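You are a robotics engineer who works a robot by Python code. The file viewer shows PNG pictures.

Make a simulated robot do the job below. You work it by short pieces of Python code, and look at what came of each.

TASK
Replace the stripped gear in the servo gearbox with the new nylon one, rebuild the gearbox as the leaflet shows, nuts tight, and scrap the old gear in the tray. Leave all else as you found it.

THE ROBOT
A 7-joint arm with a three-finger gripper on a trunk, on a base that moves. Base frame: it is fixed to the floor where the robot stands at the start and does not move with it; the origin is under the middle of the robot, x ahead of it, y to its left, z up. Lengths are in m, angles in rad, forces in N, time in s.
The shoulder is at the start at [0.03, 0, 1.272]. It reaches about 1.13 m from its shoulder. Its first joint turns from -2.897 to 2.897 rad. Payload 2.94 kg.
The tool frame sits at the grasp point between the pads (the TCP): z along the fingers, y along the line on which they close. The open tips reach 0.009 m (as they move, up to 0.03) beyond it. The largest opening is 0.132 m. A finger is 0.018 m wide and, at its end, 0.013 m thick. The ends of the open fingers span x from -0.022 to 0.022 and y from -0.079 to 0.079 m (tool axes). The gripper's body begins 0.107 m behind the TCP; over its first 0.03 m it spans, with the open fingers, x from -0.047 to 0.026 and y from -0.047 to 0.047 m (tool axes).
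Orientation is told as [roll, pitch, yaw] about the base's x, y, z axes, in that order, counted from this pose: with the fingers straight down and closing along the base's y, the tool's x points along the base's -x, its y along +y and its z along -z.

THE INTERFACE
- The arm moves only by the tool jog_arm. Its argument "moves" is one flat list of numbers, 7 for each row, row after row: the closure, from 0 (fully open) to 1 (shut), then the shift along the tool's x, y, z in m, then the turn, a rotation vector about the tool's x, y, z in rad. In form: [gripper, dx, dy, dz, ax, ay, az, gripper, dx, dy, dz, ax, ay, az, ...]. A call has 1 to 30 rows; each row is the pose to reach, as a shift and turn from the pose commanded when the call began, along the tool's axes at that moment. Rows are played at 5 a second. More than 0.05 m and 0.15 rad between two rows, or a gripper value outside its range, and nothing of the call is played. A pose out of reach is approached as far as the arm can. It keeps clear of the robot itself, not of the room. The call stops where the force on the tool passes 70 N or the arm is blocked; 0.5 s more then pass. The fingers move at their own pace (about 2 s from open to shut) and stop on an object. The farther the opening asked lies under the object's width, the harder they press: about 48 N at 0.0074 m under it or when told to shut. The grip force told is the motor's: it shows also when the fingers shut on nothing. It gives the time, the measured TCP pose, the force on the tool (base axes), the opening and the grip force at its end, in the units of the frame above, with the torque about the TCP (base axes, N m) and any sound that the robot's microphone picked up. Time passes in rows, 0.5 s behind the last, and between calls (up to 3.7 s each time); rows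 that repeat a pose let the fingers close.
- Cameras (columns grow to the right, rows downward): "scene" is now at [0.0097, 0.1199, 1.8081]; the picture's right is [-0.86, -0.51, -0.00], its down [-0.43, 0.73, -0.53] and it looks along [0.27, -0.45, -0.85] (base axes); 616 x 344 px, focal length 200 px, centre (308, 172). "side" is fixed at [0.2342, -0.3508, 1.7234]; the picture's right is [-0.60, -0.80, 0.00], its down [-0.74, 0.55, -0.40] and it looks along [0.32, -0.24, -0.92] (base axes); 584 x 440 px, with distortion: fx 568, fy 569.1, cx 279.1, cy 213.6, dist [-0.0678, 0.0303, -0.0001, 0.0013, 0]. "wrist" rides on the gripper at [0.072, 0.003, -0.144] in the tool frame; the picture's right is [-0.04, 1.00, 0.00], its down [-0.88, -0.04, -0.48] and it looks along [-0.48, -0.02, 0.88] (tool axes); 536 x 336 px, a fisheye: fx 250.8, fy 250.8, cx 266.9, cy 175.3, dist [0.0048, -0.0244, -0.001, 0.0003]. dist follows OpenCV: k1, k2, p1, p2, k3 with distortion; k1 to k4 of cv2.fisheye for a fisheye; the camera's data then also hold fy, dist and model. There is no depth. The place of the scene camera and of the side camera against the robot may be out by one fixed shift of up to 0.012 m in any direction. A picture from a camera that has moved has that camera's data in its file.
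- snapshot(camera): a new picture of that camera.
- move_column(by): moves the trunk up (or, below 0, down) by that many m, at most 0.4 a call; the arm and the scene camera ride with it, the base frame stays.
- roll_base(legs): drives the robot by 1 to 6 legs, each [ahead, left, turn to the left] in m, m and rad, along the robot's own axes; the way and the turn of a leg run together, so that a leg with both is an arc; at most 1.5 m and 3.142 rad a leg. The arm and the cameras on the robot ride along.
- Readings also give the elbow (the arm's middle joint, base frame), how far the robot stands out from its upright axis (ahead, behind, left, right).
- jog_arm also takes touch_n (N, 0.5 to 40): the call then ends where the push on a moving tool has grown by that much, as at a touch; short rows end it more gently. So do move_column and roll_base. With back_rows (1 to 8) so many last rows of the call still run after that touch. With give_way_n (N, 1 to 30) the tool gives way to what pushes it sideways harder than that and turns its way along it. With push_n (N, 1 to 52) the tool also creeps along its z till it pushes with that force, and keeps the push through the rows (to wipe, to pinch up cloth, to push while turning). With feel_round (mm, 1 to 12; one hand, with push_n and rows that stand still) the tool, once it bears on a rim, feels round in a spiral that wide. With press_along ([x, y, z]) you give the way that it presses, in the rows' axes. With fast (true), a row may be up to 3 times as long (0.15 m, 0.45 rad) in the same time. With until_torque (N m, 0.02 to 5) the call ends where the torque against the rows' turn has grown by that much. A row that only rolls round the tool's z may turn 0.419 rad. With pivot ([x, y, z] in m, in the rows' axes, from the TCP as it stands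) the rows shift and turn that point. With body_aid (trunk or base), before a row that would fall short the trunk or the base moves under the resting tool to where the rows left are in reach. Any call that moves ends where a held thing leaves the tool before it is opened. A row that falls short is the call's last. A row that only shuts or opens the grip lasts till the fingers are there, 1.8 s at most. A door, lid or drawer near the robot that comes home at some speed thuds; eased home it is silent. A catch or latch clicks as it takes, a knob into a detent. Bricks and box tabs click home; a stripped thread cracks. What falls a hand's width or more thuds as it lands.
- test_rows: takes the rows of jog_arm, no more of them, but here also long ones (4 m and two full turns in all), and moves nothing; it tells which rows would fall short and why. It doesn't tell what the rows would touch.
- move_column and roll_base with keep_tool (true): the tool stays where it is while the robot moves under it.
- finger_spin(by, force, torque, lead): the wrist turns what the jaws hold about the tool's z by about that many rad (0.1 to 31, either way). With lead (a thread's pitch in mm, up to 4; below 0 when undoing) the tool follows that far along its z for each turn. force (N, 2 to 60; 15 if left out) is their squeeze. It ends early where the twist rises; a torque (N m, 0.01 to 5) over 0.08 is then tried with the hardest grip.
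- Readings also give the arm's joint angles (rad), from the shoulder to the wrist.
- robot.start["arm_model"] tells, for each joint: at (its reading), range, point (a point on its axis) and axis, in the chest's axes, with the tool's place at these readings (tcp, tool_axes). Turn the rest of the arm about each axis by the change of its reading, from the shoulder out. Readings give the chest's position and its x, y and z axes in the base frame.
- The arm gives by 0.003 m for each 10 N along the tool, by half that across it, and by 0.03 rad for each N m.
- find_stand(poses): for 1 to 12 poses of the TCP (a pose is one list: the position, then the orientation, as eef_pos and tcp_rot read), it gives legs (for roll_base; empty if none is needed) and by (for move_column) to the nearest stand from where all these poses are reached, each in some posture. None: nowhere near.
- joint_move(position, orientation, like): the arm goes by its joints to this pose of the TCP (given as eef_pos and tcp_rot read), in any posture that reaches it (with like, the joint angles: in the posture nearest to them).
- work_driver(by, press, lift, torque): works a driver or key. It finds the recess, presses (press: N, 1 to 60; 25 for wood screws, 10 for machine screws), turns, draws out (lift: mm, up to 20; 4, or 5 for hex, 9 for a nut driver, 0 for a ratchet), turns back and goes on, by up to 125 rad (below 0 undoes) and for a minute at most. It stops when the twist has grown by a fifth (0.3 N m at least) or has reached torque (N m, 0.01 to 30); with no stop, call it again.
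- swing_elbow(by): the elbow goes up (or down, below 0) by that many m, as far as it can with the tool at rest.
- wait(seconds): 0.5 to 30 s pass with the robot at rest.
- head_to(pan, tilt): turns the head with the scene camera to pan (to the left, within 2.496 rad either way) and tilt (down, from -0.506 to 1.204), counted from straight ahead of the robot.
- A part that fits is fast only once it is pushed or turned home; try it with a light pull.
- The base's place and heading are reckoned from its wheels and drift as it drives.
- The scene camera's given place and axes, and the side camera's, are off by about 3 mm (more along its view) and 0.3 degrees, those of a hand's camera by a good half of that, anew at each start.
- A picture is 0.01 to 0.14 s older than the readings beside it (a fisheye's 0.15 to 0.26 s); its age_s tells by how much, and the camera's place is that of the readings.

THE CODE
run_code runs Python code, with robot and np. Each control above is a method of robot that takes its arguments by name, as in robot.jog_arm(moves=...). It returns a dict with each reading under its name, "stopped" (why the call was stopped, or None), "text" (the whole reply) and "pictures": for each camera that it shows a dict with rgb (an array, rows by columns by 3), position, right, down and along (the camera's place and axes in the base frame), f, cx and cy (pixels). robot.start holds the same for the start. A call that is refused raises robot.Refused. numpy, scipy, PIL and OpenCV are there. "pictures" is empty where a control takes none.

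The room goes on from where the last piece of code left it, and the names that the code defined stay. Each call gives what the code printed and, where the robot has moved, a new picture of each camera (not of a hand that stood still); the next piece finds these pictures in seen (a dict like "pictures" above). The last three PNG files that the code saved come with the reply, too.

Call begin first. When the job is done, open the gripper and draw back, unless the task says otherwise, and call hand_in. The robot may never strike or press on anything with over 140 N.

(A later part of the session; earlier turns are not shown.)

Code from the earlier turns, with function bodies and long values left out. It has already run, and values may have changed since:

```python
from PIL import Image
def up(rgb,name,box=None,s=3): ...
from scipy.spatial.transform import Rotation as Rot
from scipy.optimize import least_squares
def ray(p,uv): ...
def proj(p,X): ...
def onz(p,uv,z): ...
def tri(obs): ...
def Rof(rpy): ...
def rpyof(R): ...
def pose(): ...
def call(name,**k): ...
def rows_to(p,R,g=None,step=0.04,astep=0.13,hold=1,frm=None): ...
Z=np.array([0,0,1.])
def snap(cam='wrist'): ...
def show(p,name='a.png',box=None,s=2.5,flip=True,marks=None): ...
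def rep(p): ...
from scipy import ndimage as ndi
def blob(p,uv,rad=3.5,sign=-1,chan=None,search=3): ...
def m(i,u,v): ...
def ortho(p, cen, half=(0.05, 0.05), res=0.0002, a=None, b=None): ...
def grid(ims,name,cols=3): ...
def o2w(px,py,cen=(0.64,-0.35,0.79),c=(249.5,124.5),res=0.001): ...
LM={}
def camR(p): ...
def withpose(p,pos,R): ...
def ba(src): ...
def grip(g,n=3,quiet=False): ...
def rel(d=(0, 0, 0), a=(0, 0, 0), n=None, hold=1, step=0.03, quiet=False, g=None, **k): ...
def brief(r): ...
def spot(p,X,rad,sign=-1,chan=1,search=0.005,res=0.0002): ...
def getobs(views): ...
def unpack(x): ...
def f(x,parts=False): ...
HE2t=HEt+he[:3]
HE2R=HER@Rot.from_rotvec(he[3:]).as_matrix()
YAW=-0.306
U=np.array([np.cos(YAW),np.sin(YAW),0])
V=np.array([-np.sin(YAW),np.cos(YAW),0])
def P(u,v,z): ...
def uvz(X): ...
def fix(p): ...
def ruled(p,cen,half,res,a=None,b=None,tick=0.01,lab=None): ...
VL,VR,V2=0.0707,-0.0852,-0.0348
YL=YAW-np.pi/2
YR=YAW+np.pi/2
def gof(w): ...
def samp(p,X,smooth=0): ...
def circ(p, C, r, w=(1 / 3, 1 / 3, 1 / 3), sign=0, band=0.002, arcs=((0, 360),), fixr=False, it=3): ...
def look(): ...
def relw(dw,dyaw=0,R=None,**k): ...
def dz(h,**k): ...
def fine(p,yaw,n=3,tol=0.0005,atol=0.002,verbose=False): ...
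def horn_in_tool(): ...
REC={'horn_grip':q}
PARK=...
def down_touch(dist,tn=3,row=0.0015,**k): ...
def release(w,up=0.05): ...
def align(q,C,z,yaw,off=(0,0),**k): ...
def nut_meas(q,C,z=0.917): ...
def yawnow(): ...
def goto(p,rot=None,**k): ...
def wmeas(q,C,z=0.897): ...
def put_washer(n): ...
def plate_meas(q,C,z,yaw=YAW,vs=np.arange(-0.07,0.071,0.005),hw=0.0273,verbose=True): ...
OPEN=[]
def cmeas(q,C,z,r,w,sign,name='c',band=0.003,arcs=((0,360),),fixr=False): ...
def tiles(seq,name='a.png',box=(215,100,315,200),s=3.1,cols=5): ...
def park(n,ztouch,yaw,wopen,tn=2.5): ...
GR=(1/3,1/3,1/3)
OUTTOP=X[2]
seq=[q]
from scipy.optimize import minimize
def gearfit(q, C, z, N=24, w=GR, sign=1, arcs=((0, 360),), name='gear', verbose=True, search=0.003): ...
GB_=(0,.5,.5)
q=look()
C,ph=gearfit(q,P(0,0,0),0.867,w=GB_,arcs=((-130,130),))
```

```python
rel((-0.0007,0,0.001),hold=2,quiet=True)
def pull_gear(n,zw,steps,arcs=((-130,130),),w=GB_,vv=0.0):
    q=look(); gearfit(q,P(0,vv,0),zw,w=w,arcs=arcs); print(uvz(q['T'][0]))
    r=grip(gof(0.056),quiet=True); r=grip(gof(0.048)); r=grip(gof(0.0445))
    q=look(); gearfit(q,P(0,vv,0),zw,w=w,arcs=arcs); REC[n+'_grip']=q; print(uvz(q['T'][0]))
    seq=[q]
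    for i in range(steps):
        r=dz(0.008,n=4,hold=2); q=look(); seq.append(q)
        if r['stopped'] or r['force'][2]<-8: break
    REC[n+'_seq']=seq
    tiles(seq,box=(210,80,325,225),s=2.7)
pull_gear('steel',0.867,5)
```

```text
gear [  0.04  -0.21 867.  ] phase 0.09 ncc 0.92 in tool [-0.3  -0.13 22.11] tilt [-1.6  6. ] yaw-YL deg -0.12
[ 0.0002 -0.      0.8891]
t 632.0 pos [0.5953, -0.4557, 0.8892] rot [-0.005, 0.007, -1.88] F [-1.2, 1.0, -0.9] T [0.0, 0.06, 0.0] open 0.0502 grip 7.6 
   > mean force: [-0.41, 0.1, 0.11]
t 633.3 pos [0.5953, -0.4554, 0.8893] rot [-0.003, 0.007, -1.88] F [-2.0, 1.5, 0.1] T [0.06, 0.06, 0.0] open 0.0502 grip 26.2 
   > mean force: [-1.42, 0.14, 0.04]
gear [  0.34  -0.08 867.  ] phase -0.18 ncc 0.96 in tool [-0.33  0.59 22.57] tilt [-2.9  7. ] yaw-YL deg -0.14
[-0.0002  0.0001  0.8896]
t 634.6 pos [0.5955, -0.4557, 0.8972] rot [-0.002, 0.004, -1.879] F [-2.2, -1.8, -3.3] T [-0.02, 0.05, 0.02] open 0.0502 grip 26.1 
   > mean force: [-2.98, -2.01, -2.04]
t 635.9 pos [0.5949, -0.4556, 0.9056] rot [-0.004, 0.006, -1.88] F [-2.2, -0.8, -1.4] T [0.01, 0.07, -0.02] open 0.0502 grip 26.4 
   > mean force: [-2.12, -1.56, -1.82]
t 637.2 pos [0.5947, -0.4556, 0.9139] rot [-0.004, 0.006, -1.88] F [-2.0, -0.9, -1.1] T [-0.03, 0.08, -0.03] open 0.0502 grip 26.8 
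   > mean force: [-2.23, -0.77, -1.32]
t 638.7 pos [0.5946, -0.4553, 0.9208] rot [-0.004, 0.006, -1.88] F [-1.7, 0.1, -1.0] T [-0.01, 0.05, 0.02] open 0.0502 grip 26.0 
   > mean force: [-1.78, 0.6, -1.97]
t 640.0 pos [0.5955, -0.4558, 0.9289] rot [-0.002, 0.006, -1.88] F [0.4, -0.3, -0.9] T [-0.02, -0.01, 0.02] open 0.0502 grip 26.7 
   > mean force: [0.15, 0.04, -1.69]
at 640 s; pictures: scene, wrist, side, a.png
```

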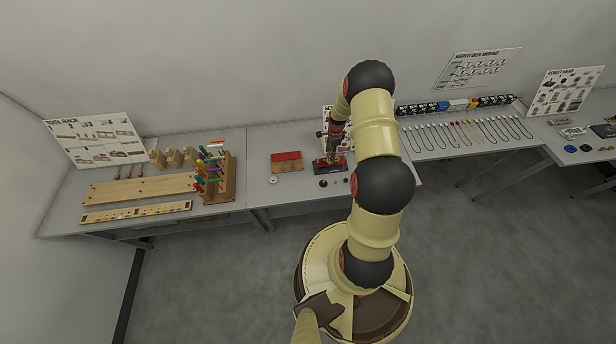

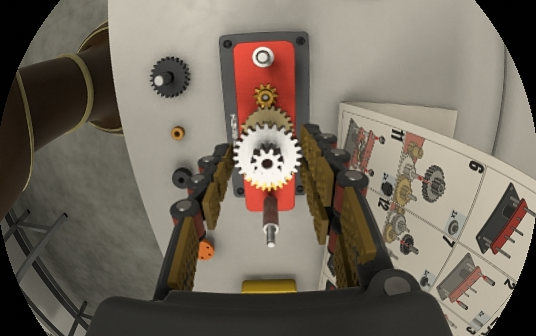

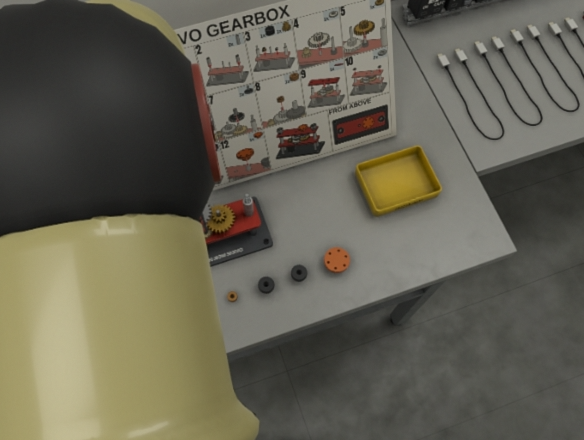

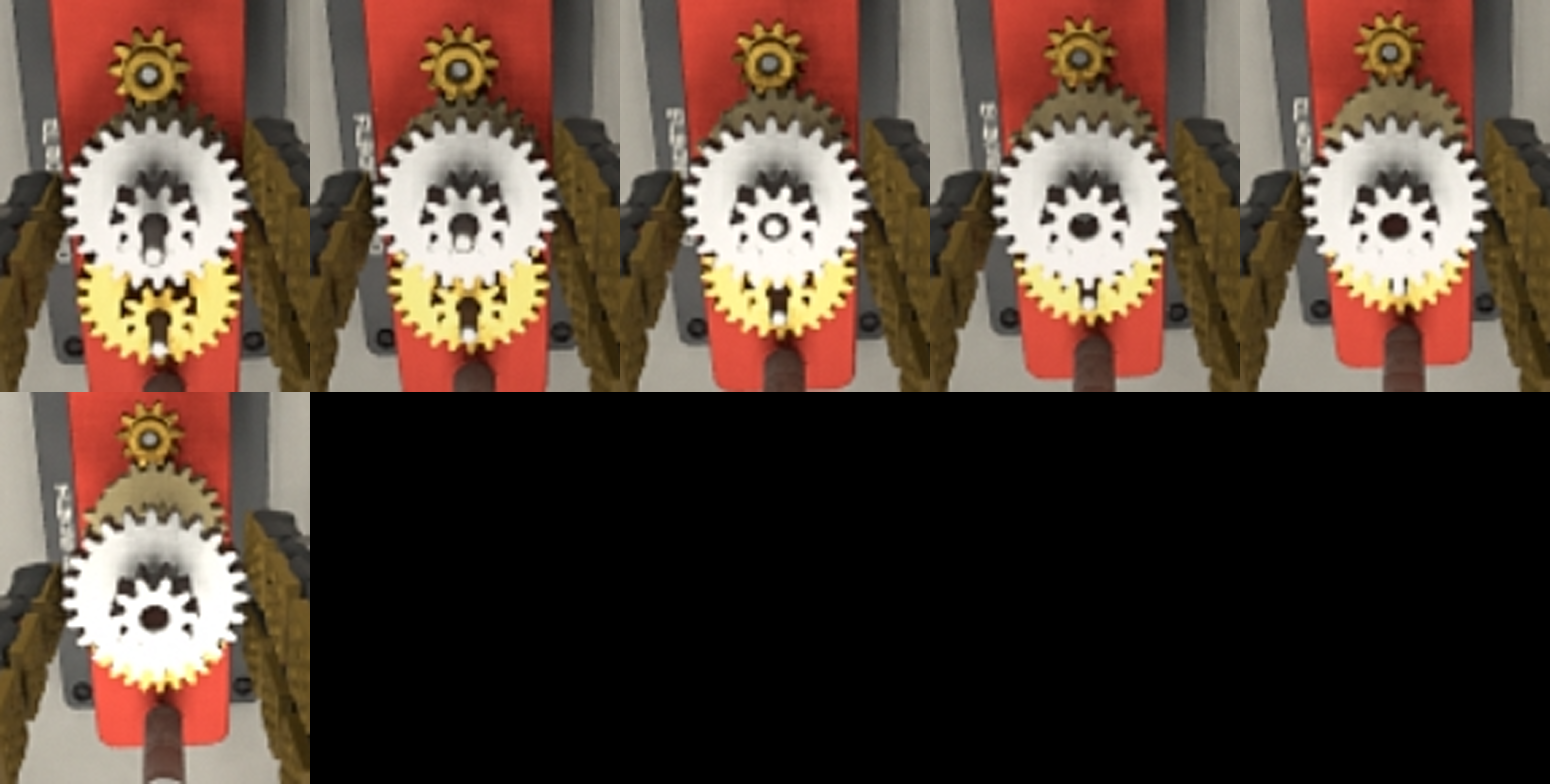

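```python
dz(0.015,n=4)
V2=-0.0344
if park('steel',0.8097,YL,0.066):
    goto(P(0,V2,0.975),YL,g=gof(0.066),quiet=True)
    goto(P(0,V2,0.92),YL,hold=3,quiet=True,step=0.02)
    q=look(); print(uvz(q['T'][0])); REC['brass_view']=q
    Image.fromarray(ruled(q,P(0,-0.01,0.857),(0.06,0.04),0.0001)).save('a.png')
    C,ph=gearfit(q,P(0,V2,0),0.857,w=(0,1,0))
```

```text
t 641.2 pos [0.5959, -0.4565, 0.9455] rot [0.001, 0.008, -1.88] F [0.1, -0.5, -0.5] T [0.0, -0.01, -0.01] open 0.0502 grip 26.7 
t 650.2 pos [0.5257, -0.2911, 0.8101] rot [-0.001, 0.004, -1.881] F [0.5, -0.9, -1.6] T [0.0, -0.03, 0.01] open 0.0502 grip 26.4 STOP
   > stopped in row 10: the force on the tool changed by as much as was asked; the commanded pose now lies on the row's line, as far along as the tool got
touch at [-0.1159  0.1358  0.8099] expected 0.8097
[ 0.0005 -0.0332  0.9194]
gear [ -1.33 -35.07 857.  ] phase -0.02 ncc 0.94 in tool [-1.71 -1.63 62.44] tilt [-3.7 -2.6] yaw-YL deg -0.07
at 658 s; pictures: scene, wrist, side, b.png, a.png
```

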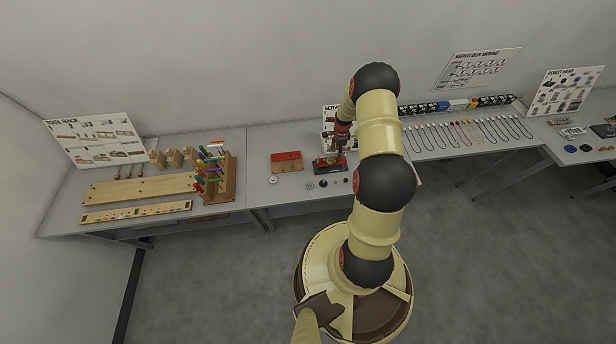

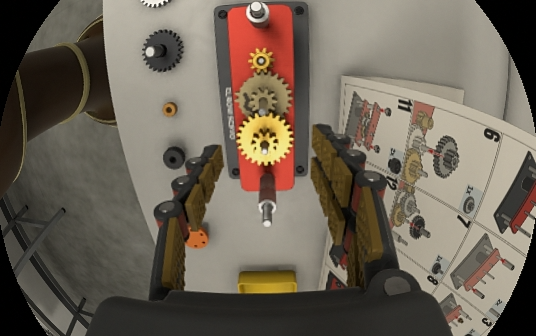

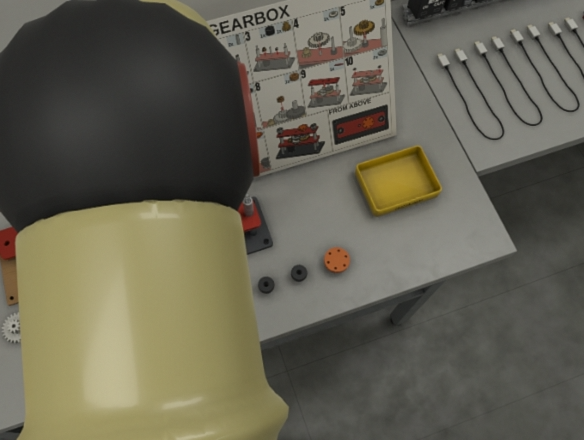

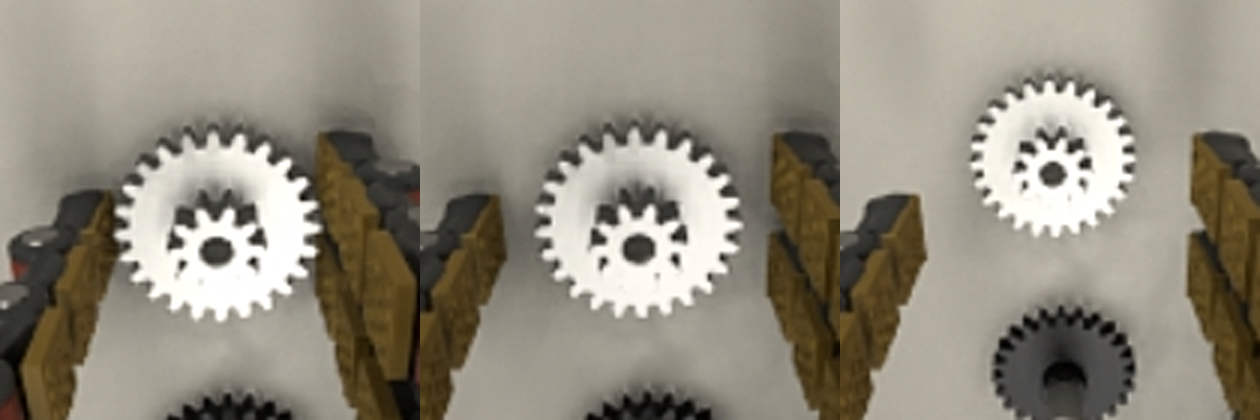

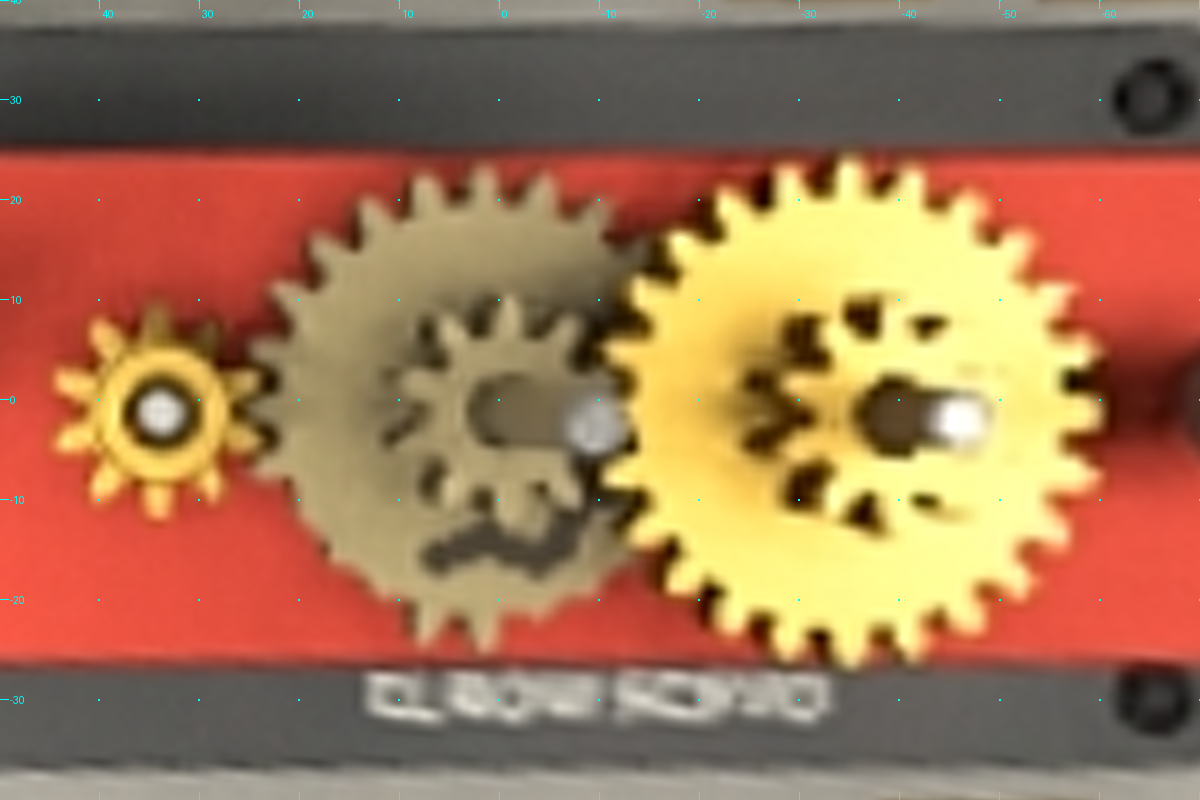

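```python
def approach_gear(C,zw,zt,w,yaw=YL,arcs=((0,360),),sign=1):
    q=look(); C,ph=gearfit(q,C,zw,w=w,arcs=arcs,sign=sign)
    align(q,C,zt+0.014,yaw,step=0.005,off=(0,0.0004),touch_n=4)
    q=look(); C,ph=gearfit(q,C,zw,w=w,arcs=arcs,sign=sign)
    t,Rt=q['T']; e=Rt.T@(np.array([C[0],C[1],zt])-t)-[0,0.0004,0]
    r=rel(e*[0.6,0.6,1],step=0.003,hold=2,touch_n=3)
    for i in range(3):
        q=look(); C,ph=gearfit(q,C,zw,w=w,arcs=arcs,sign=sign); print(uvz(q['T'][0]))
        t,Rt=q['T']; e=Rt.T@(np.array([C[0],C[1],zt])-t)-[0,0.0004,0]
        if np.abs(e).max()<0.0009 or r['stopped']: break
        r=rel(e*0.6,hold=2,quiet=True)
    return r,q,C,ph
r,q,C,ph=approach_gear(C,0.857,0.880,(0,1,0))
if not r['stopped']: pull_gear('brass',0.857,5,arcs=((0,360),),w=(0,1,0),vv=V2)
```

```text
gear [ -1.33 -35.07 857.  ] phase -0.02 ncc 0.94 in tool [-1.71 -1.63 62.44] tilt [-3.7 -2.6] yaw-YL deg -0.07
gear [ -0.83 -35.3  857.  ] phase -0.0 ncc 0.93 in tool [ 0.45  0.4  36.27] tilt [-3.8  7.7] yaw-YL deg 0.42
t 661.6 pos [0.583, -0.4889, 0.8822] rot [-0.004, 0.008, -1.869] F [0.1, -0.2, 0.5] T [0.07, 0.01, -0.02] open 0.0669 grip 0.0 
   > mean force: [0.07, -0.17, -0.42]
gear [ -1.61 -35.76 857.  ] phase -0.01 ncc 0.92 in tool [-0.65 -0.04 24.72] tilt [-3.9  8. ] yaw-YL deg 0.38
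[-0.0015 -0.0353  0.8817]
gear [ -0.92 -34.72 857.  ] phase 0.03 ncc 0.91 in tool [-0.14  1.1  23.2 ] tilt [-4.   7.4] yaw-YL deg 0.44
[-0.0019 -0.0348  0.8802]
gear [ -0.92 -34.72 857.  ] phase 0.04 ncc 0.91 in tool [-0.14  1.09 23.2 ] tilt [-4.   7.4] yaw-YL deg 0.44
[-0.0019 -0.0348  0.8802]
t 664.9 pos [0.5843, -0.4882, 0.8804] rot [0.004, 0.008, -1.869] F [0.3, -1.1, 2.6] T [-0.03, -0.01, -0.01] open 0.0506 grip 7.4 
   > mean force: [-0.09, -0.79, 0.78]
t 666.1 pos [0.5843, -0.4886, 0.8805] rot [-0.001, 0.008, -1.87] F [-0.2, 1.2, 0.0] T [0.03, 0.02, 0.0] open 0.0506 grip 26.1 
   > mean force: [0.31, 0.05, 0.54]
gear [ -0.05 -35.13 857.  ] phase -0.16 ncc 0.91 in tool [-0.22  0.64 23.89] tilt [-0.6  8. ] yaw-YL deg 0.37
[-0.0007 -0.0351  0.8809]
t 667.4 pos [0.5843, -0.4889, 0.888] rot [0.001, 0.006, -1.87] F [2.2, 0.0, -1.5] T [0.0, -0.02, 0.0] open 0.0506 grip 25.9 
   > mean force: [3.49, -0.89, -2.41]
t 668.7 pos [0.5846, -0.4888, 0.8954] rot [0.001, 0.006, -1.87] F [1.2, -2.7, -1.6] T [-0.05, -0.03, 0.02] open 0.0506 grip 26.1 
   > mean force: [1.6, -2.37, -1.62]
t 670.0 pos [0.5843, -0.489, 0.9057] rot [-0.001, 0.008, -1.87] F [0.5, 0.1, -0.3] T [-0.02, 0.0, -0.01] open 0.0506 grip 26.3 
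   > mean force: [0.32, 0.6, -1.33]
t 671.3 pos [0.5851, -0.4892, 0.9129] rot [0.001, 0.006, -1.87] F [1.8, -1.5, -0.7] T [-0.03, -0.08, 0.02] open 0.0506 grip 26.3 
   > mean force: [1.6, -0.74, -1.48]
t 672.6 pos [0.5825, -0.4888, 0.9194] rot [-0.001, 0.008, -1.87] F [0.0, -0.1, -1.3] T [0.02, 0.02, 0.02] open 0.0506 grip 26.2 
   > mean force: [-0.21, -0.1, -1.4]
at 673 s; pictures: scene, wrist, side, a.png
```

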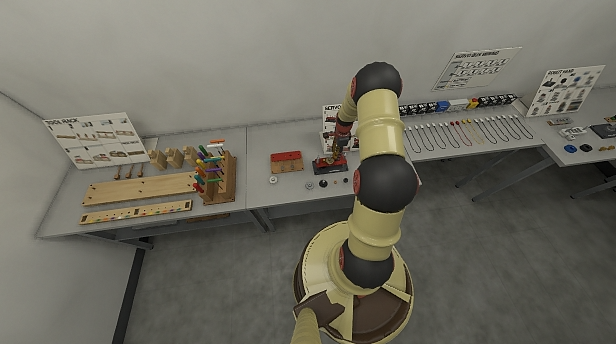

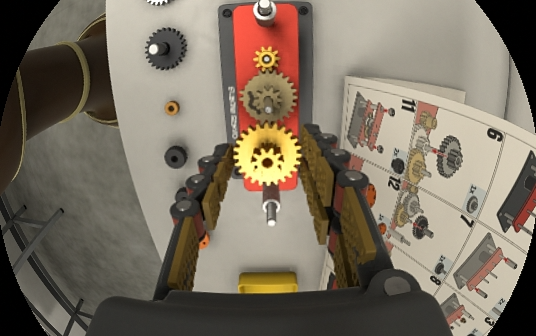

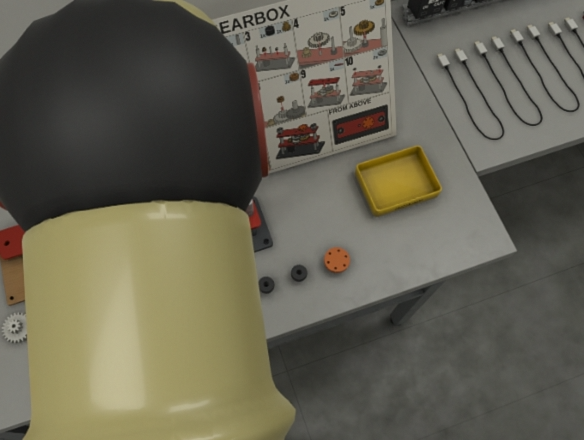

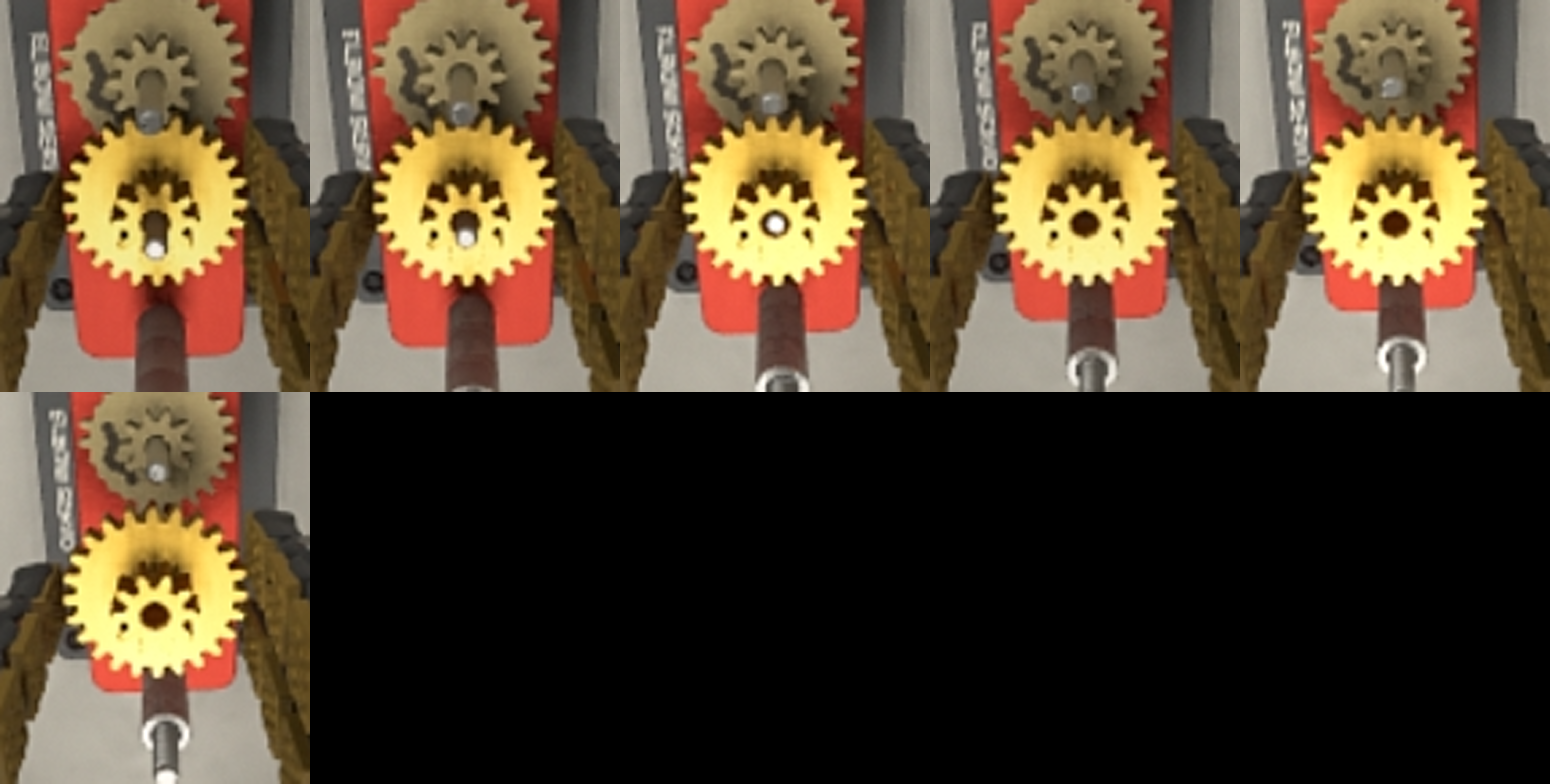

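```python
dz(0.02,n=5)
if park('brass',0.8105,YL,0.066):
    goto(P(0,0,0.975),YL,g=gof(0.066),quiet=True)
    goto(P(0,0,0.92),YL,hold=3,quiet=True,step=0.02)
    q=look(); print(uvz(q['T'][0])); REC['old_view']=q
    Image.fromarray(ruled(q,P(0,-0.01,0.847),(0.06,0.04),0.0001)).save('a.png')
    C,ph=gearfit(q,P(0,0,0),0.847,w=(0,1,0),arcs=((-200,30),))
```

```text
t 674.0 pos [0.5825, -0.4889, 0.9397] rot [-0.001, 0.008, -1.87] F [-0.4, 0.1, -1.3] T [-0.01, 0.0, 0.0] open 0.0506 grip 26.5 
t 684.3 pos [0.5504, -0.2148, 0.8111] rot [0.0, 0.005, -1.879] F [-0.1, -0.4, -1.5] T [0.01, -0.03, 0.0] open 0.0506 grip 26.0 STOP
   > stopped in row 11: the force on the tool changed by as much as was asked; the commanded pose now lies on the row's line, as far along as the tool got
touch at [-0.1155  0.2159  0.811 ] expected 0.8105
[-0.0002 -0.0003  0.9206]
gear [ -1.23   0.16 847.  ] phase 0.43 ncc 0.78 in tool [ 0.58 -1.29 73.57] tilt [ 4.2 -1.9] yaw-YL deg -0.02
at 693 s; pictures: scene, wrist, side, b.png, a.png
```

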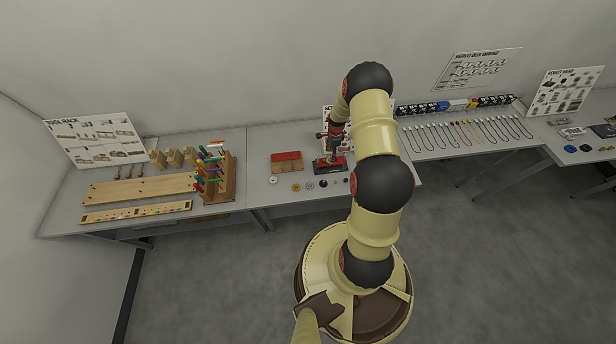

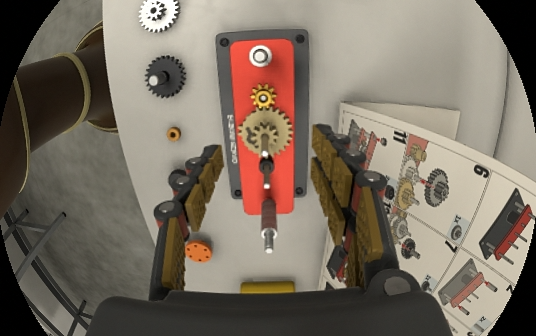

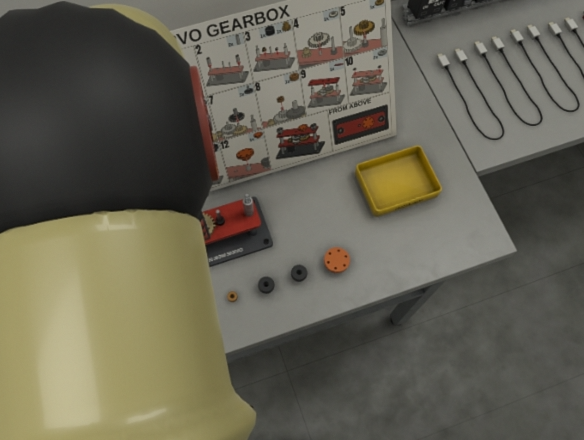

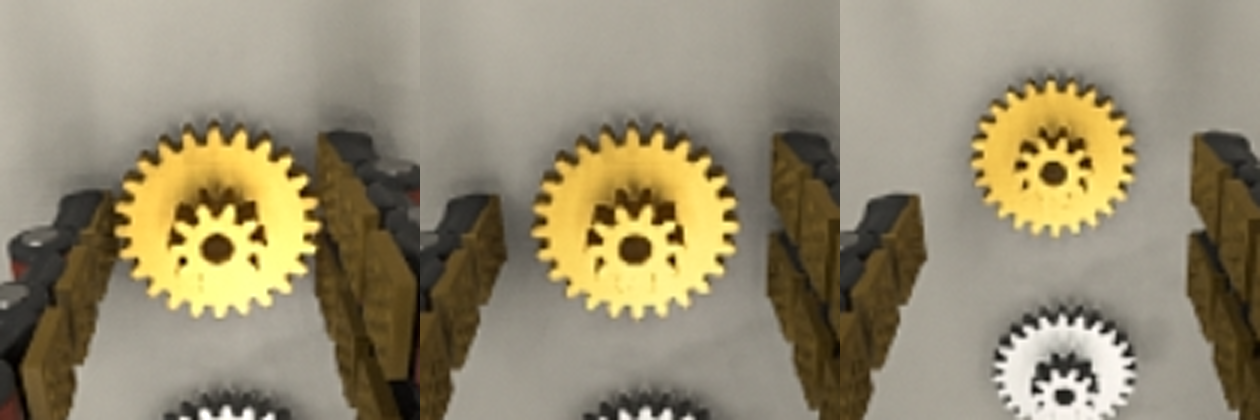

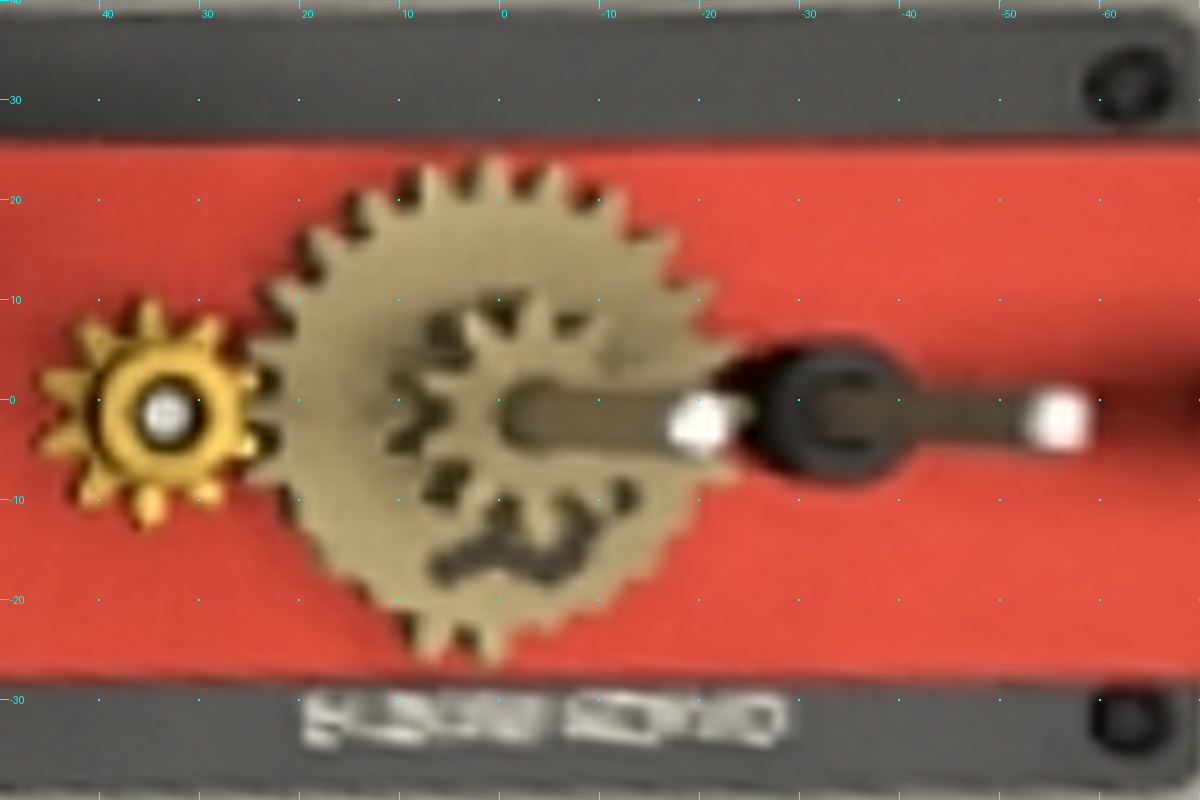

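```python
r,q,C,ph=approach_gear(C,0.847,0.8708,(0,1,0),arcs=((-200,30),))
if not r['stopped']: pull_gear('old',0.847,8,arcs=((-200,30),),w=(0,1,0),vv=0)
```

```text
gear [ -1.22   0.16 847.  ] phase 0.45 ncc 0.78 in tool [ 0.58 -1.29 73.57] tilt [ 4.2 -1.9] yaw-YL deg -0.02
gear [ -0.13  -0.37 847.  ] phase -0.16 ncc 0.64 in tool [-0.03  0.45 37.96] tilt [ 3.8 -0.9] yaw-YL deg -0.09
t 696.7 pos [0.594, -0.4565, 0.8707] rot [0.005, -0.002, -1.879] F [0.7, 0.3, -0.1] T [0.01, 0.01, 0.0] open 0.0667 grip 0.0 
   > mean force: [0.18, 0.06, -0.21]
gear [  0.08  -0.77 847.  ] phase -0.0 ncc 0.79 in tool [-0.08  0.95 23.3 ] tilt [ 2.9 -1.3] yaw-YL deg -0.12
[-0.0009 -0.0007  0.8703]
gear [  0.07  -0.77 847.  ] phase 0.0 ncc 0.79 in tool [-0.08  0.93 23.3 ] tilt [ 2.9 -1.3] yaw-YL deg -0.12
[-0.0009 -0.0007  0.8703]
t 699.1 pos [0.5948, -0.456, 0.8698] rot [0.003, -0.002, -1.879] F [0.1, -2.6, 0.2] T [-0.07, 0.0, 0.0] open 0.0504 grip 6.2 
   > mean force: [0.36, -0.97, -0.08]
t 700.5 pos [0.595, -0.456, 0.8699] rot [-0.002, 0.002, -1.877] F [-1.7, -2.4, -0.6] T [-0.07, 0.07, 0.0] open 0.0504 grip 25.1 
   > mean force: [-0.43, -1.66, 0.13]
gear [ -0.19   0.13 847.  ] phase 0.15 ncc 0.76 in tool [ 0.95  0.53 22.36] tilt [-3.1  2.6] yaw-YL deg -0.04
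[-0.0006 -0.0009  0.8694]
t 701.8 pos [0.5943, -0.4558, 0.8776] rot [0.0, 0.002, -1.877] F [1.4, -2.9, -0.8] T [-0.04, -0.02, 0.02] open 0.0504 grip 25.1 
   > mean force: [2.27, -2.6, -1.25]
t 703.1 pos [0.5945, -0.4569, 0.886] rot [-0.002, 0.002, -1.877] F [-0.1, -2.1, -1.1] T [-0.08, 0.01, 0.03] open 0.0504 grip 25.2 
   > mean force: [-0.28, -3.16, -1.13]
t 704.4 pos [0.5946, -0.4564, 0.8937] rot [0.0, 0.004, -1.875] F [3.1, -0.4, -0.5] T [0.0, -0.03, 0.02] open 0.0504 grip 25.8 
   > mean force: [1.68, -0.51, -0.45]
t 705.7 pos [0.5945, -0.4557, 0.901] rot [-0.002, 0.004, -1.875] F [0.4, -0.3, -0.1] T [-0.02, 0.03, -0.01] open 0.0504 grip 25.5 
   > mean force: [0.62, -0.22, -0.46]
t 707.0 pos [0.5945, -0.4557, 0.9095] rot [-0.003, 0.002, -1.875] F [-1.1, -2.4, 0.1] T [-0.05, 0.07, -0.06] open 0.0504 grip 24.9 
   > mean force: [-0.96, -1.84, -0.31]
t 708.3 pos [0.5946, -0.4571, 0.9184] rot [-0.002, 0.002, -1.875] F [-0.4, -2.0, -1.0] T [-0.05, 0.04, 0.03] open 0.0504 grip 25.5 
   > mean force: [-1.12, -2.3, -1.24]
t 709.6 pos [0.5948, -0.4567, 0.9269] rot [-0.002, 0.004, -1.875] F [0.0, 0.5, 0.0] T [0.02, 0.0, 0.02] open 0.0504 grip 25.5 
   > mean force: [-0.41, -0.03, 0.05]
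t 711.1 pos [0.5944, -0.4565, 0.9347] rot [-0.002, 0.004, -1.877] F [1.3, -0.5, -0.7] T [0.02, -0.01, 0.0] open 0.0504 grip 25.0 
   > mean force: [0.0, -0.17, -0.52]
at 711 s; pictures: scene, wrist, side, a.png
```

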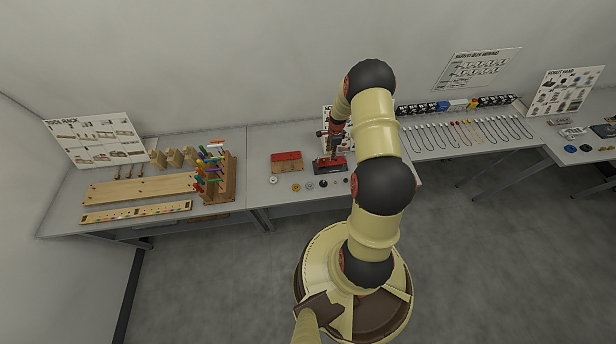

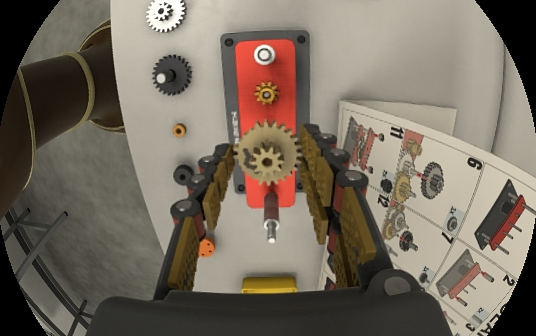

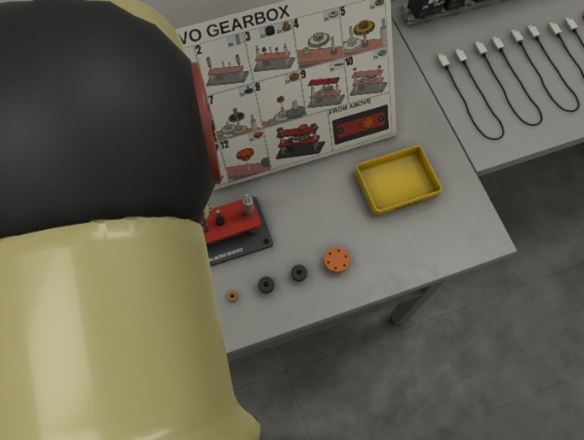

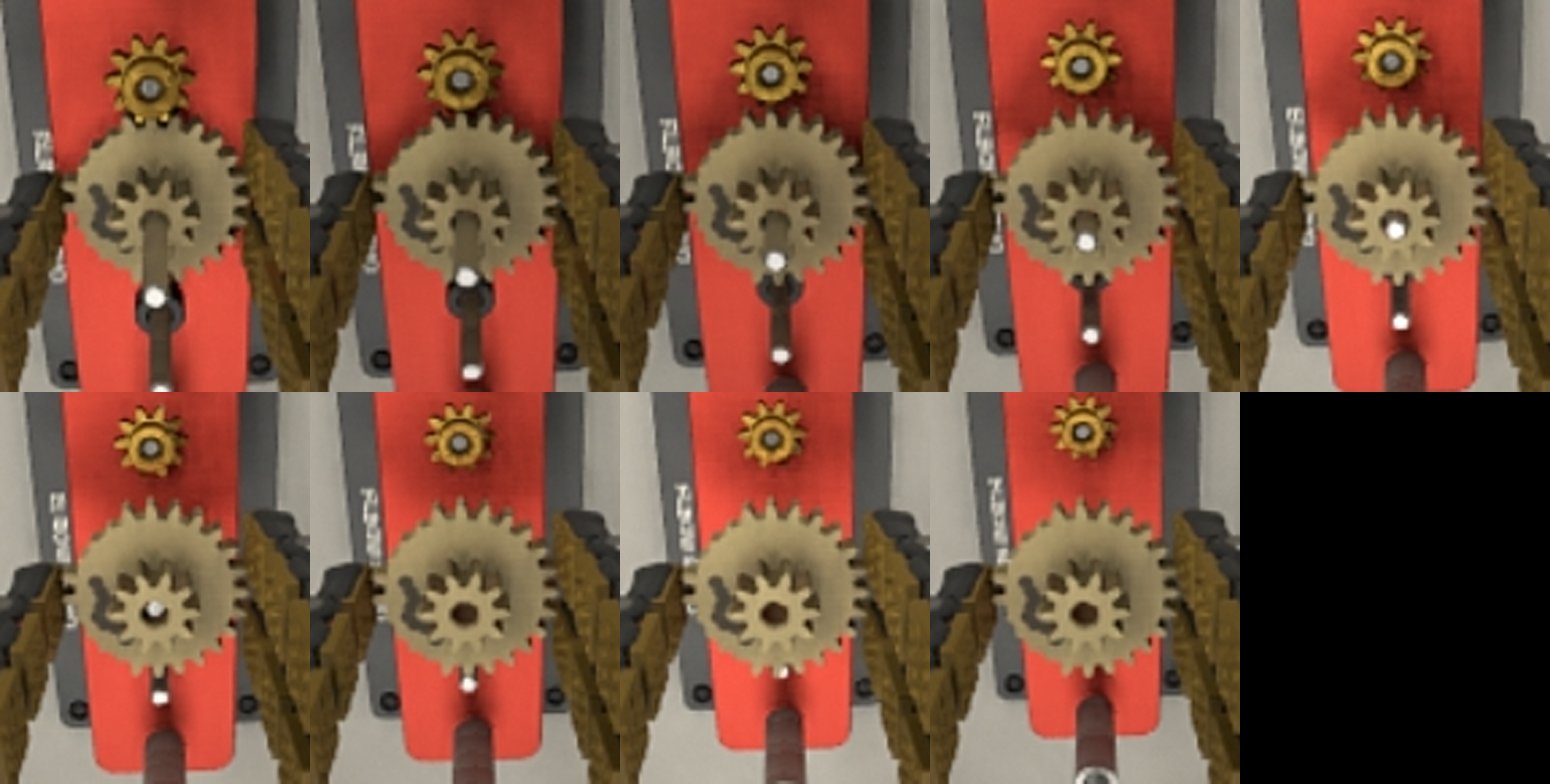

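```python
PARK['old']=P(-0.115,-0.28,0)
dz(0.015,n=3)
if park('old',0.8097,YL,0.066):
    BARE=[]
    for pos,yw in [(P(0,-0.06,0.955),YL),(P(0,0.0,0.95),YL),(P(0,0.04,0.95),YL),(P(0.0,-0.01,0.97),YAW),(P(0.05,-0.01,0.96),YAW),(P(0,0.03,0.95),YR),(P(0,-0.03,0.95),YR)]:
        goto(pos*[1,1,0]+0.975*Z,yw,g=0.0,quiet=True); goto(pos,yw,hold=4,quiet=True); BARE.append(look())
    LM.update(tL=P(0,VL,0.911),tR=P(0,VR,0.911),s2=P(0,V2,0.885),mo=P(0,0.0344,0.857))
    for n in ['bfl','bfr','bbl','bbr']: LM[n][2]=0.7885
    NM=['bfl','bfr','bbl','bbr','tL','tR','s1','s2','mo']
    Image.fromarray(np.concatenate([np.concatenate([ortho(p,LM[n],(0.01,0.01),0.00015) for n in NM],1) for p in BARE],0)).save('a.png')
```

```text
t 712.1 pos [0.594, -0.4564, 0.9473] rot [-0.002, 0.004, -1.875] F [-0.2, -0.4, 0.1] T [-0.01, 0.02, 0.0] open 0.0504 grip 25.0 
t 722.0 pos [0.4031, -0.687, 0.8103] rot [-0.007, 0.003, -1.878] F [-0.9, 0.1, -0.7] T [0.01, 0.0, -0.01] open 0.0504 grip 24.9 STOP
   > stopped in row 11: the force on the tool changed by as much as was asked; the commanded pose now lies on the row's line, as far along as the tool got
touch at [-0.1138 -0.2789  0.8098] expected 0.8097
at 747 s; pictures: scene, wrist, side, b.png, a.png
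```

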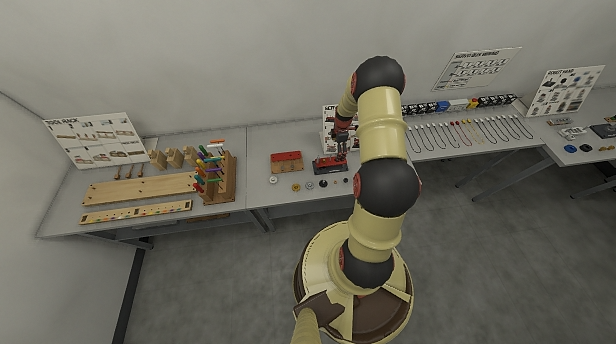

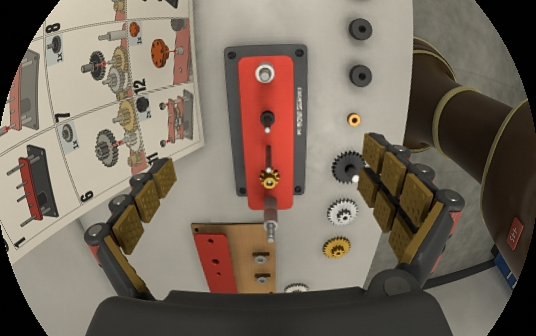

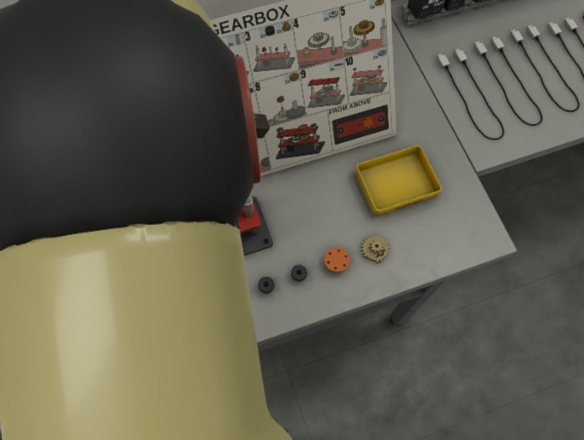

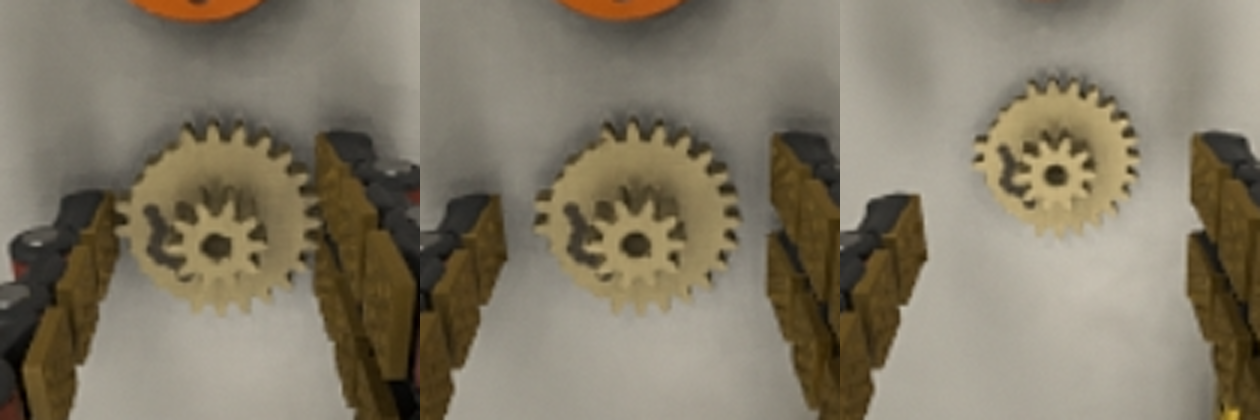

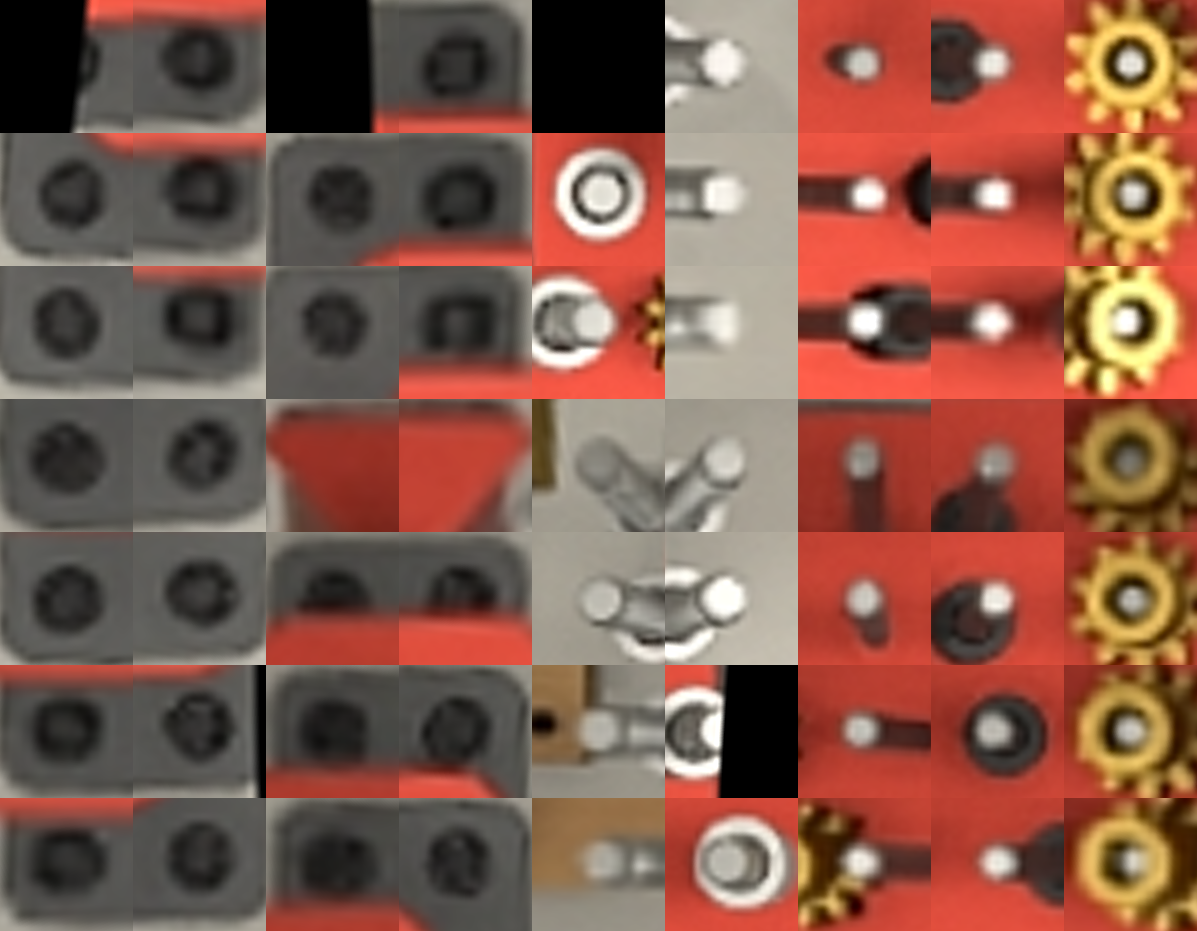

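```python
def lmobs(q,n,search=0.003):
    X=LM[n]; uv=proj(q,X)[0]
    if not (8<uv[0]<528 and 7<uv[1]<285): return None
    if n[0]=='b': Xw,sc=spot(q,X,0.0047,-1,chan=1,search=search); ok=sc>8
    elif n in('s1','s2'): Xw,sc=spot(q,X,0.0024,1,chan=2,search=search); ok=sc>20
    elif n=='mo': Xw,sc=spot(q,X,0.0021,1,chan=2,search=search); ok=sc>20
    else: Xw,sc=spot(q,X,0.0032,1,chan=2,search=search); ok=sc>15
    if Xw is None or not ok: return None
    return proj(q,Xw)[0]
vis2={0:'bfr bbr tR s1 s2 mo',1:'bfl bfr bbl bbr tL tR s1 s2 mo',2:'bfl bfr bbl bbr s1 s2 mo',3:'bfl bfr tR s1 s2 mo',4:'bfl bfr tL tR s1 s2 mo',5:'bfl bfr bbl bbr tL s1 s2 mo',6:'bfl bfr bbl bbr tL s1 s2 mo'}
VW=BARE+[REC['old_view'],REC['old_grip'],REC['old_seq'][3],REC['brass_view'],REC['brass_grip'],REC['steel_view']]+OPEN
vis2.update({7:'bfl bfr bbl bbr tL tR s1 s2 mo',8:'bfl bfr bbl bbr tL s1 s2 mo',9:'bfl bfr bbl bbr tL s1 s2 mo',10:'bfl bfr bbl bbr mo',11:'bfr bbr mo',12:'bfl bfr bbl bbr tL mo',13:'bfl bfr bbl bbr mo',14:'bfl bfr mo',15:'bfl bfr bbl bbr mo'})
OB=[(i,n,lmobs(q,n)) for i,q in enumerate(VW) for n in vis2[i].split()]; OB=[o for o in OB if o[2] is not None]; print(len(OB))
SG={'b':0.3,'s':0.2,'m':0.2,'t':0.35}
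def moved(q,d):
    t,Rt=q['T']; R2=Rot.from_rotvec(d[3:]).as_matrix()@Rt; t2=t+d[:3]
    q2=withpose(q,t2+R2@HE2t,R2@HE2R); q2['T']=(t2,R2); return q2
PS=np.r_[[0.0006]*3,[0.001]*3]
def f2(x):
    X=x[:27].reshape(9,3); D=x[27:].reshape(-1,6); cs=[moved(q,d) for q,d in zip(VW,D)]
    return np.r_[np.concatenate([(proj(cs[i],X[NM.index(n)])[0]-b)/SG[n[0]] for i,n,b in OB]),(D/PS).ravel()]
s=least_squares(f2,np.r_[np.concatenate([LM[n] for n in NM]),np.zeros(6*len(VW))],loss='soft_l1',x_scale=0.001,max_nfev=40)
e=s.fun[:2*len(OB)].reshape(-1,2); sd=np.sqrt(np.diag(np.linalg.inv(s.jac.T@s.jac)))[:27].reshape(9,3)
for k,n in enumerate(NM):
    print(n,(uvz(s.x[:27].reshape(9,3)[k])*1000).round(2),(sd[k]*1000).round(2),'rms',np.sqrt(np.mean([e[j]**2 for j,o in enumerate(OB) if o[1]==n])).round(2),sum(o[1]==n for o in OB))
print(s.x[27:].reshape(-1,6).std(0)*1000)
```

```text
100
bfl [-39.82  86.67 789.42] [0.23 0.32 1.05] rms 0.37 14
bfr [ -39.72 -100.28  789.16] [0.31 0.41 0.96] rms 0.58 15
bbl [ 40.27  86.87 789.11] [0.34 0.27 1.13] rms 0.39 11
bbr [  40.05 -100.15  789.25] [0.24 0.5  1.  ] rms 0.44 11
tL [  0.2   70.62 911.42] [0.24 0.26 0.71] rms 4.7 8
tR [  0.29 -84.04 911.25] [0.27 0.56 0.88] rms 0.51 5
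s1 [  0.08   0.22 895.4 ] [0.2  0.21 0.58] rms 0.45 10
s2 [  0.11 -33.98 884.99] [0.2  0.26 0.6 ] rms 0.49 10
mo [  0.06  34.44 857.16] [0.2  0.19 0.71] rms 0.48 16
[0.6935 0.7229 0.3241 0.2139 0.1893 0.1588]
at 747 s; pictures: none, as the robot has not moved
```

```python
for k,n in enumerate(NM): LM[n]=s.x[:27].reshape(9,3)[k].copy()
def loc(q,use=('bfl','bfr','bbl','bbr','mo','tL'),verbose=True):
    ob=[(n,lmobs(q,n)) for n in use]; ob=[o for o in ob if o[1] is not None]
    def f(d):
        q2=moved(q,d); return np.r_[np.concatenate([(proj(q2,LM[n])[0]-b)/SG[n[0]] for n,b in ob]),d/PS]
    if not ob: print('no landmarks'); return q
    s=least_squares(f,np.zeros(6),loss='cauchy',f_scale=1.5,x_scale=0.001)
    if verbose: print('  loc',{n:round(float(np.hypot(*s.fun[2*i:2*i+2])),1) for i,(n,b) in enumerate(ob)},'d',(s.x*1000).round(1))
    return moved(q,s.x)
NG=P(-0.047,0.343,0)
goto(P(0,0.1,0.975),YAW,quiet=True)
goto(NG+0.975*Z,YAW,quiet=True,g=gof(0.075))
NGV=[]
for pos in [NG+0.05*U+0.86*Z,NG+0.85*Z]:
    goto(pos,YAW,hold=4,quiet=True); q=look(); NGV.append(q)
    C,ph=gearfit(q,NG,0.787); C2,ph2=gearfit(q,C,0.7985,N=10,search=0.001,name='pinion')
grid([ruled(x,C*[1,1,0]+0.787*Z,(0.05,0.055),0.00014) for x in NGV],'a.png')
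```

```text
gear [-49.59 341.66 787.  ] phase -1.5 ncc 0.93 in tool [50.13  0.08 72.44] tilt [-0.6  1.5] yaw-YL deg 89.97
pinion [-49.43 341.65 798.5 ] phase 16.9 ncc 0.85 in tool [49.99  0.06 60.94] tilt [-0.6  1.5] yaw-YL deg 89.97
gear [-49.25 342.83 787.  ] phase -1.42 ncc 0.89 in tool [ 3.03 -0.64 62.77] tilt [-0.3 -0.4] yaw-YL deg 89.95
pinion [-48.89 342.93 798.5 ] phase 16.41 ncc 0.82 in tool [ 2.67 -0.54 51.27] tilt [-0.3 -0.4] yaw-YL deg 89.95
at 757 s; pictures: scene, wrist, side, a.png
```

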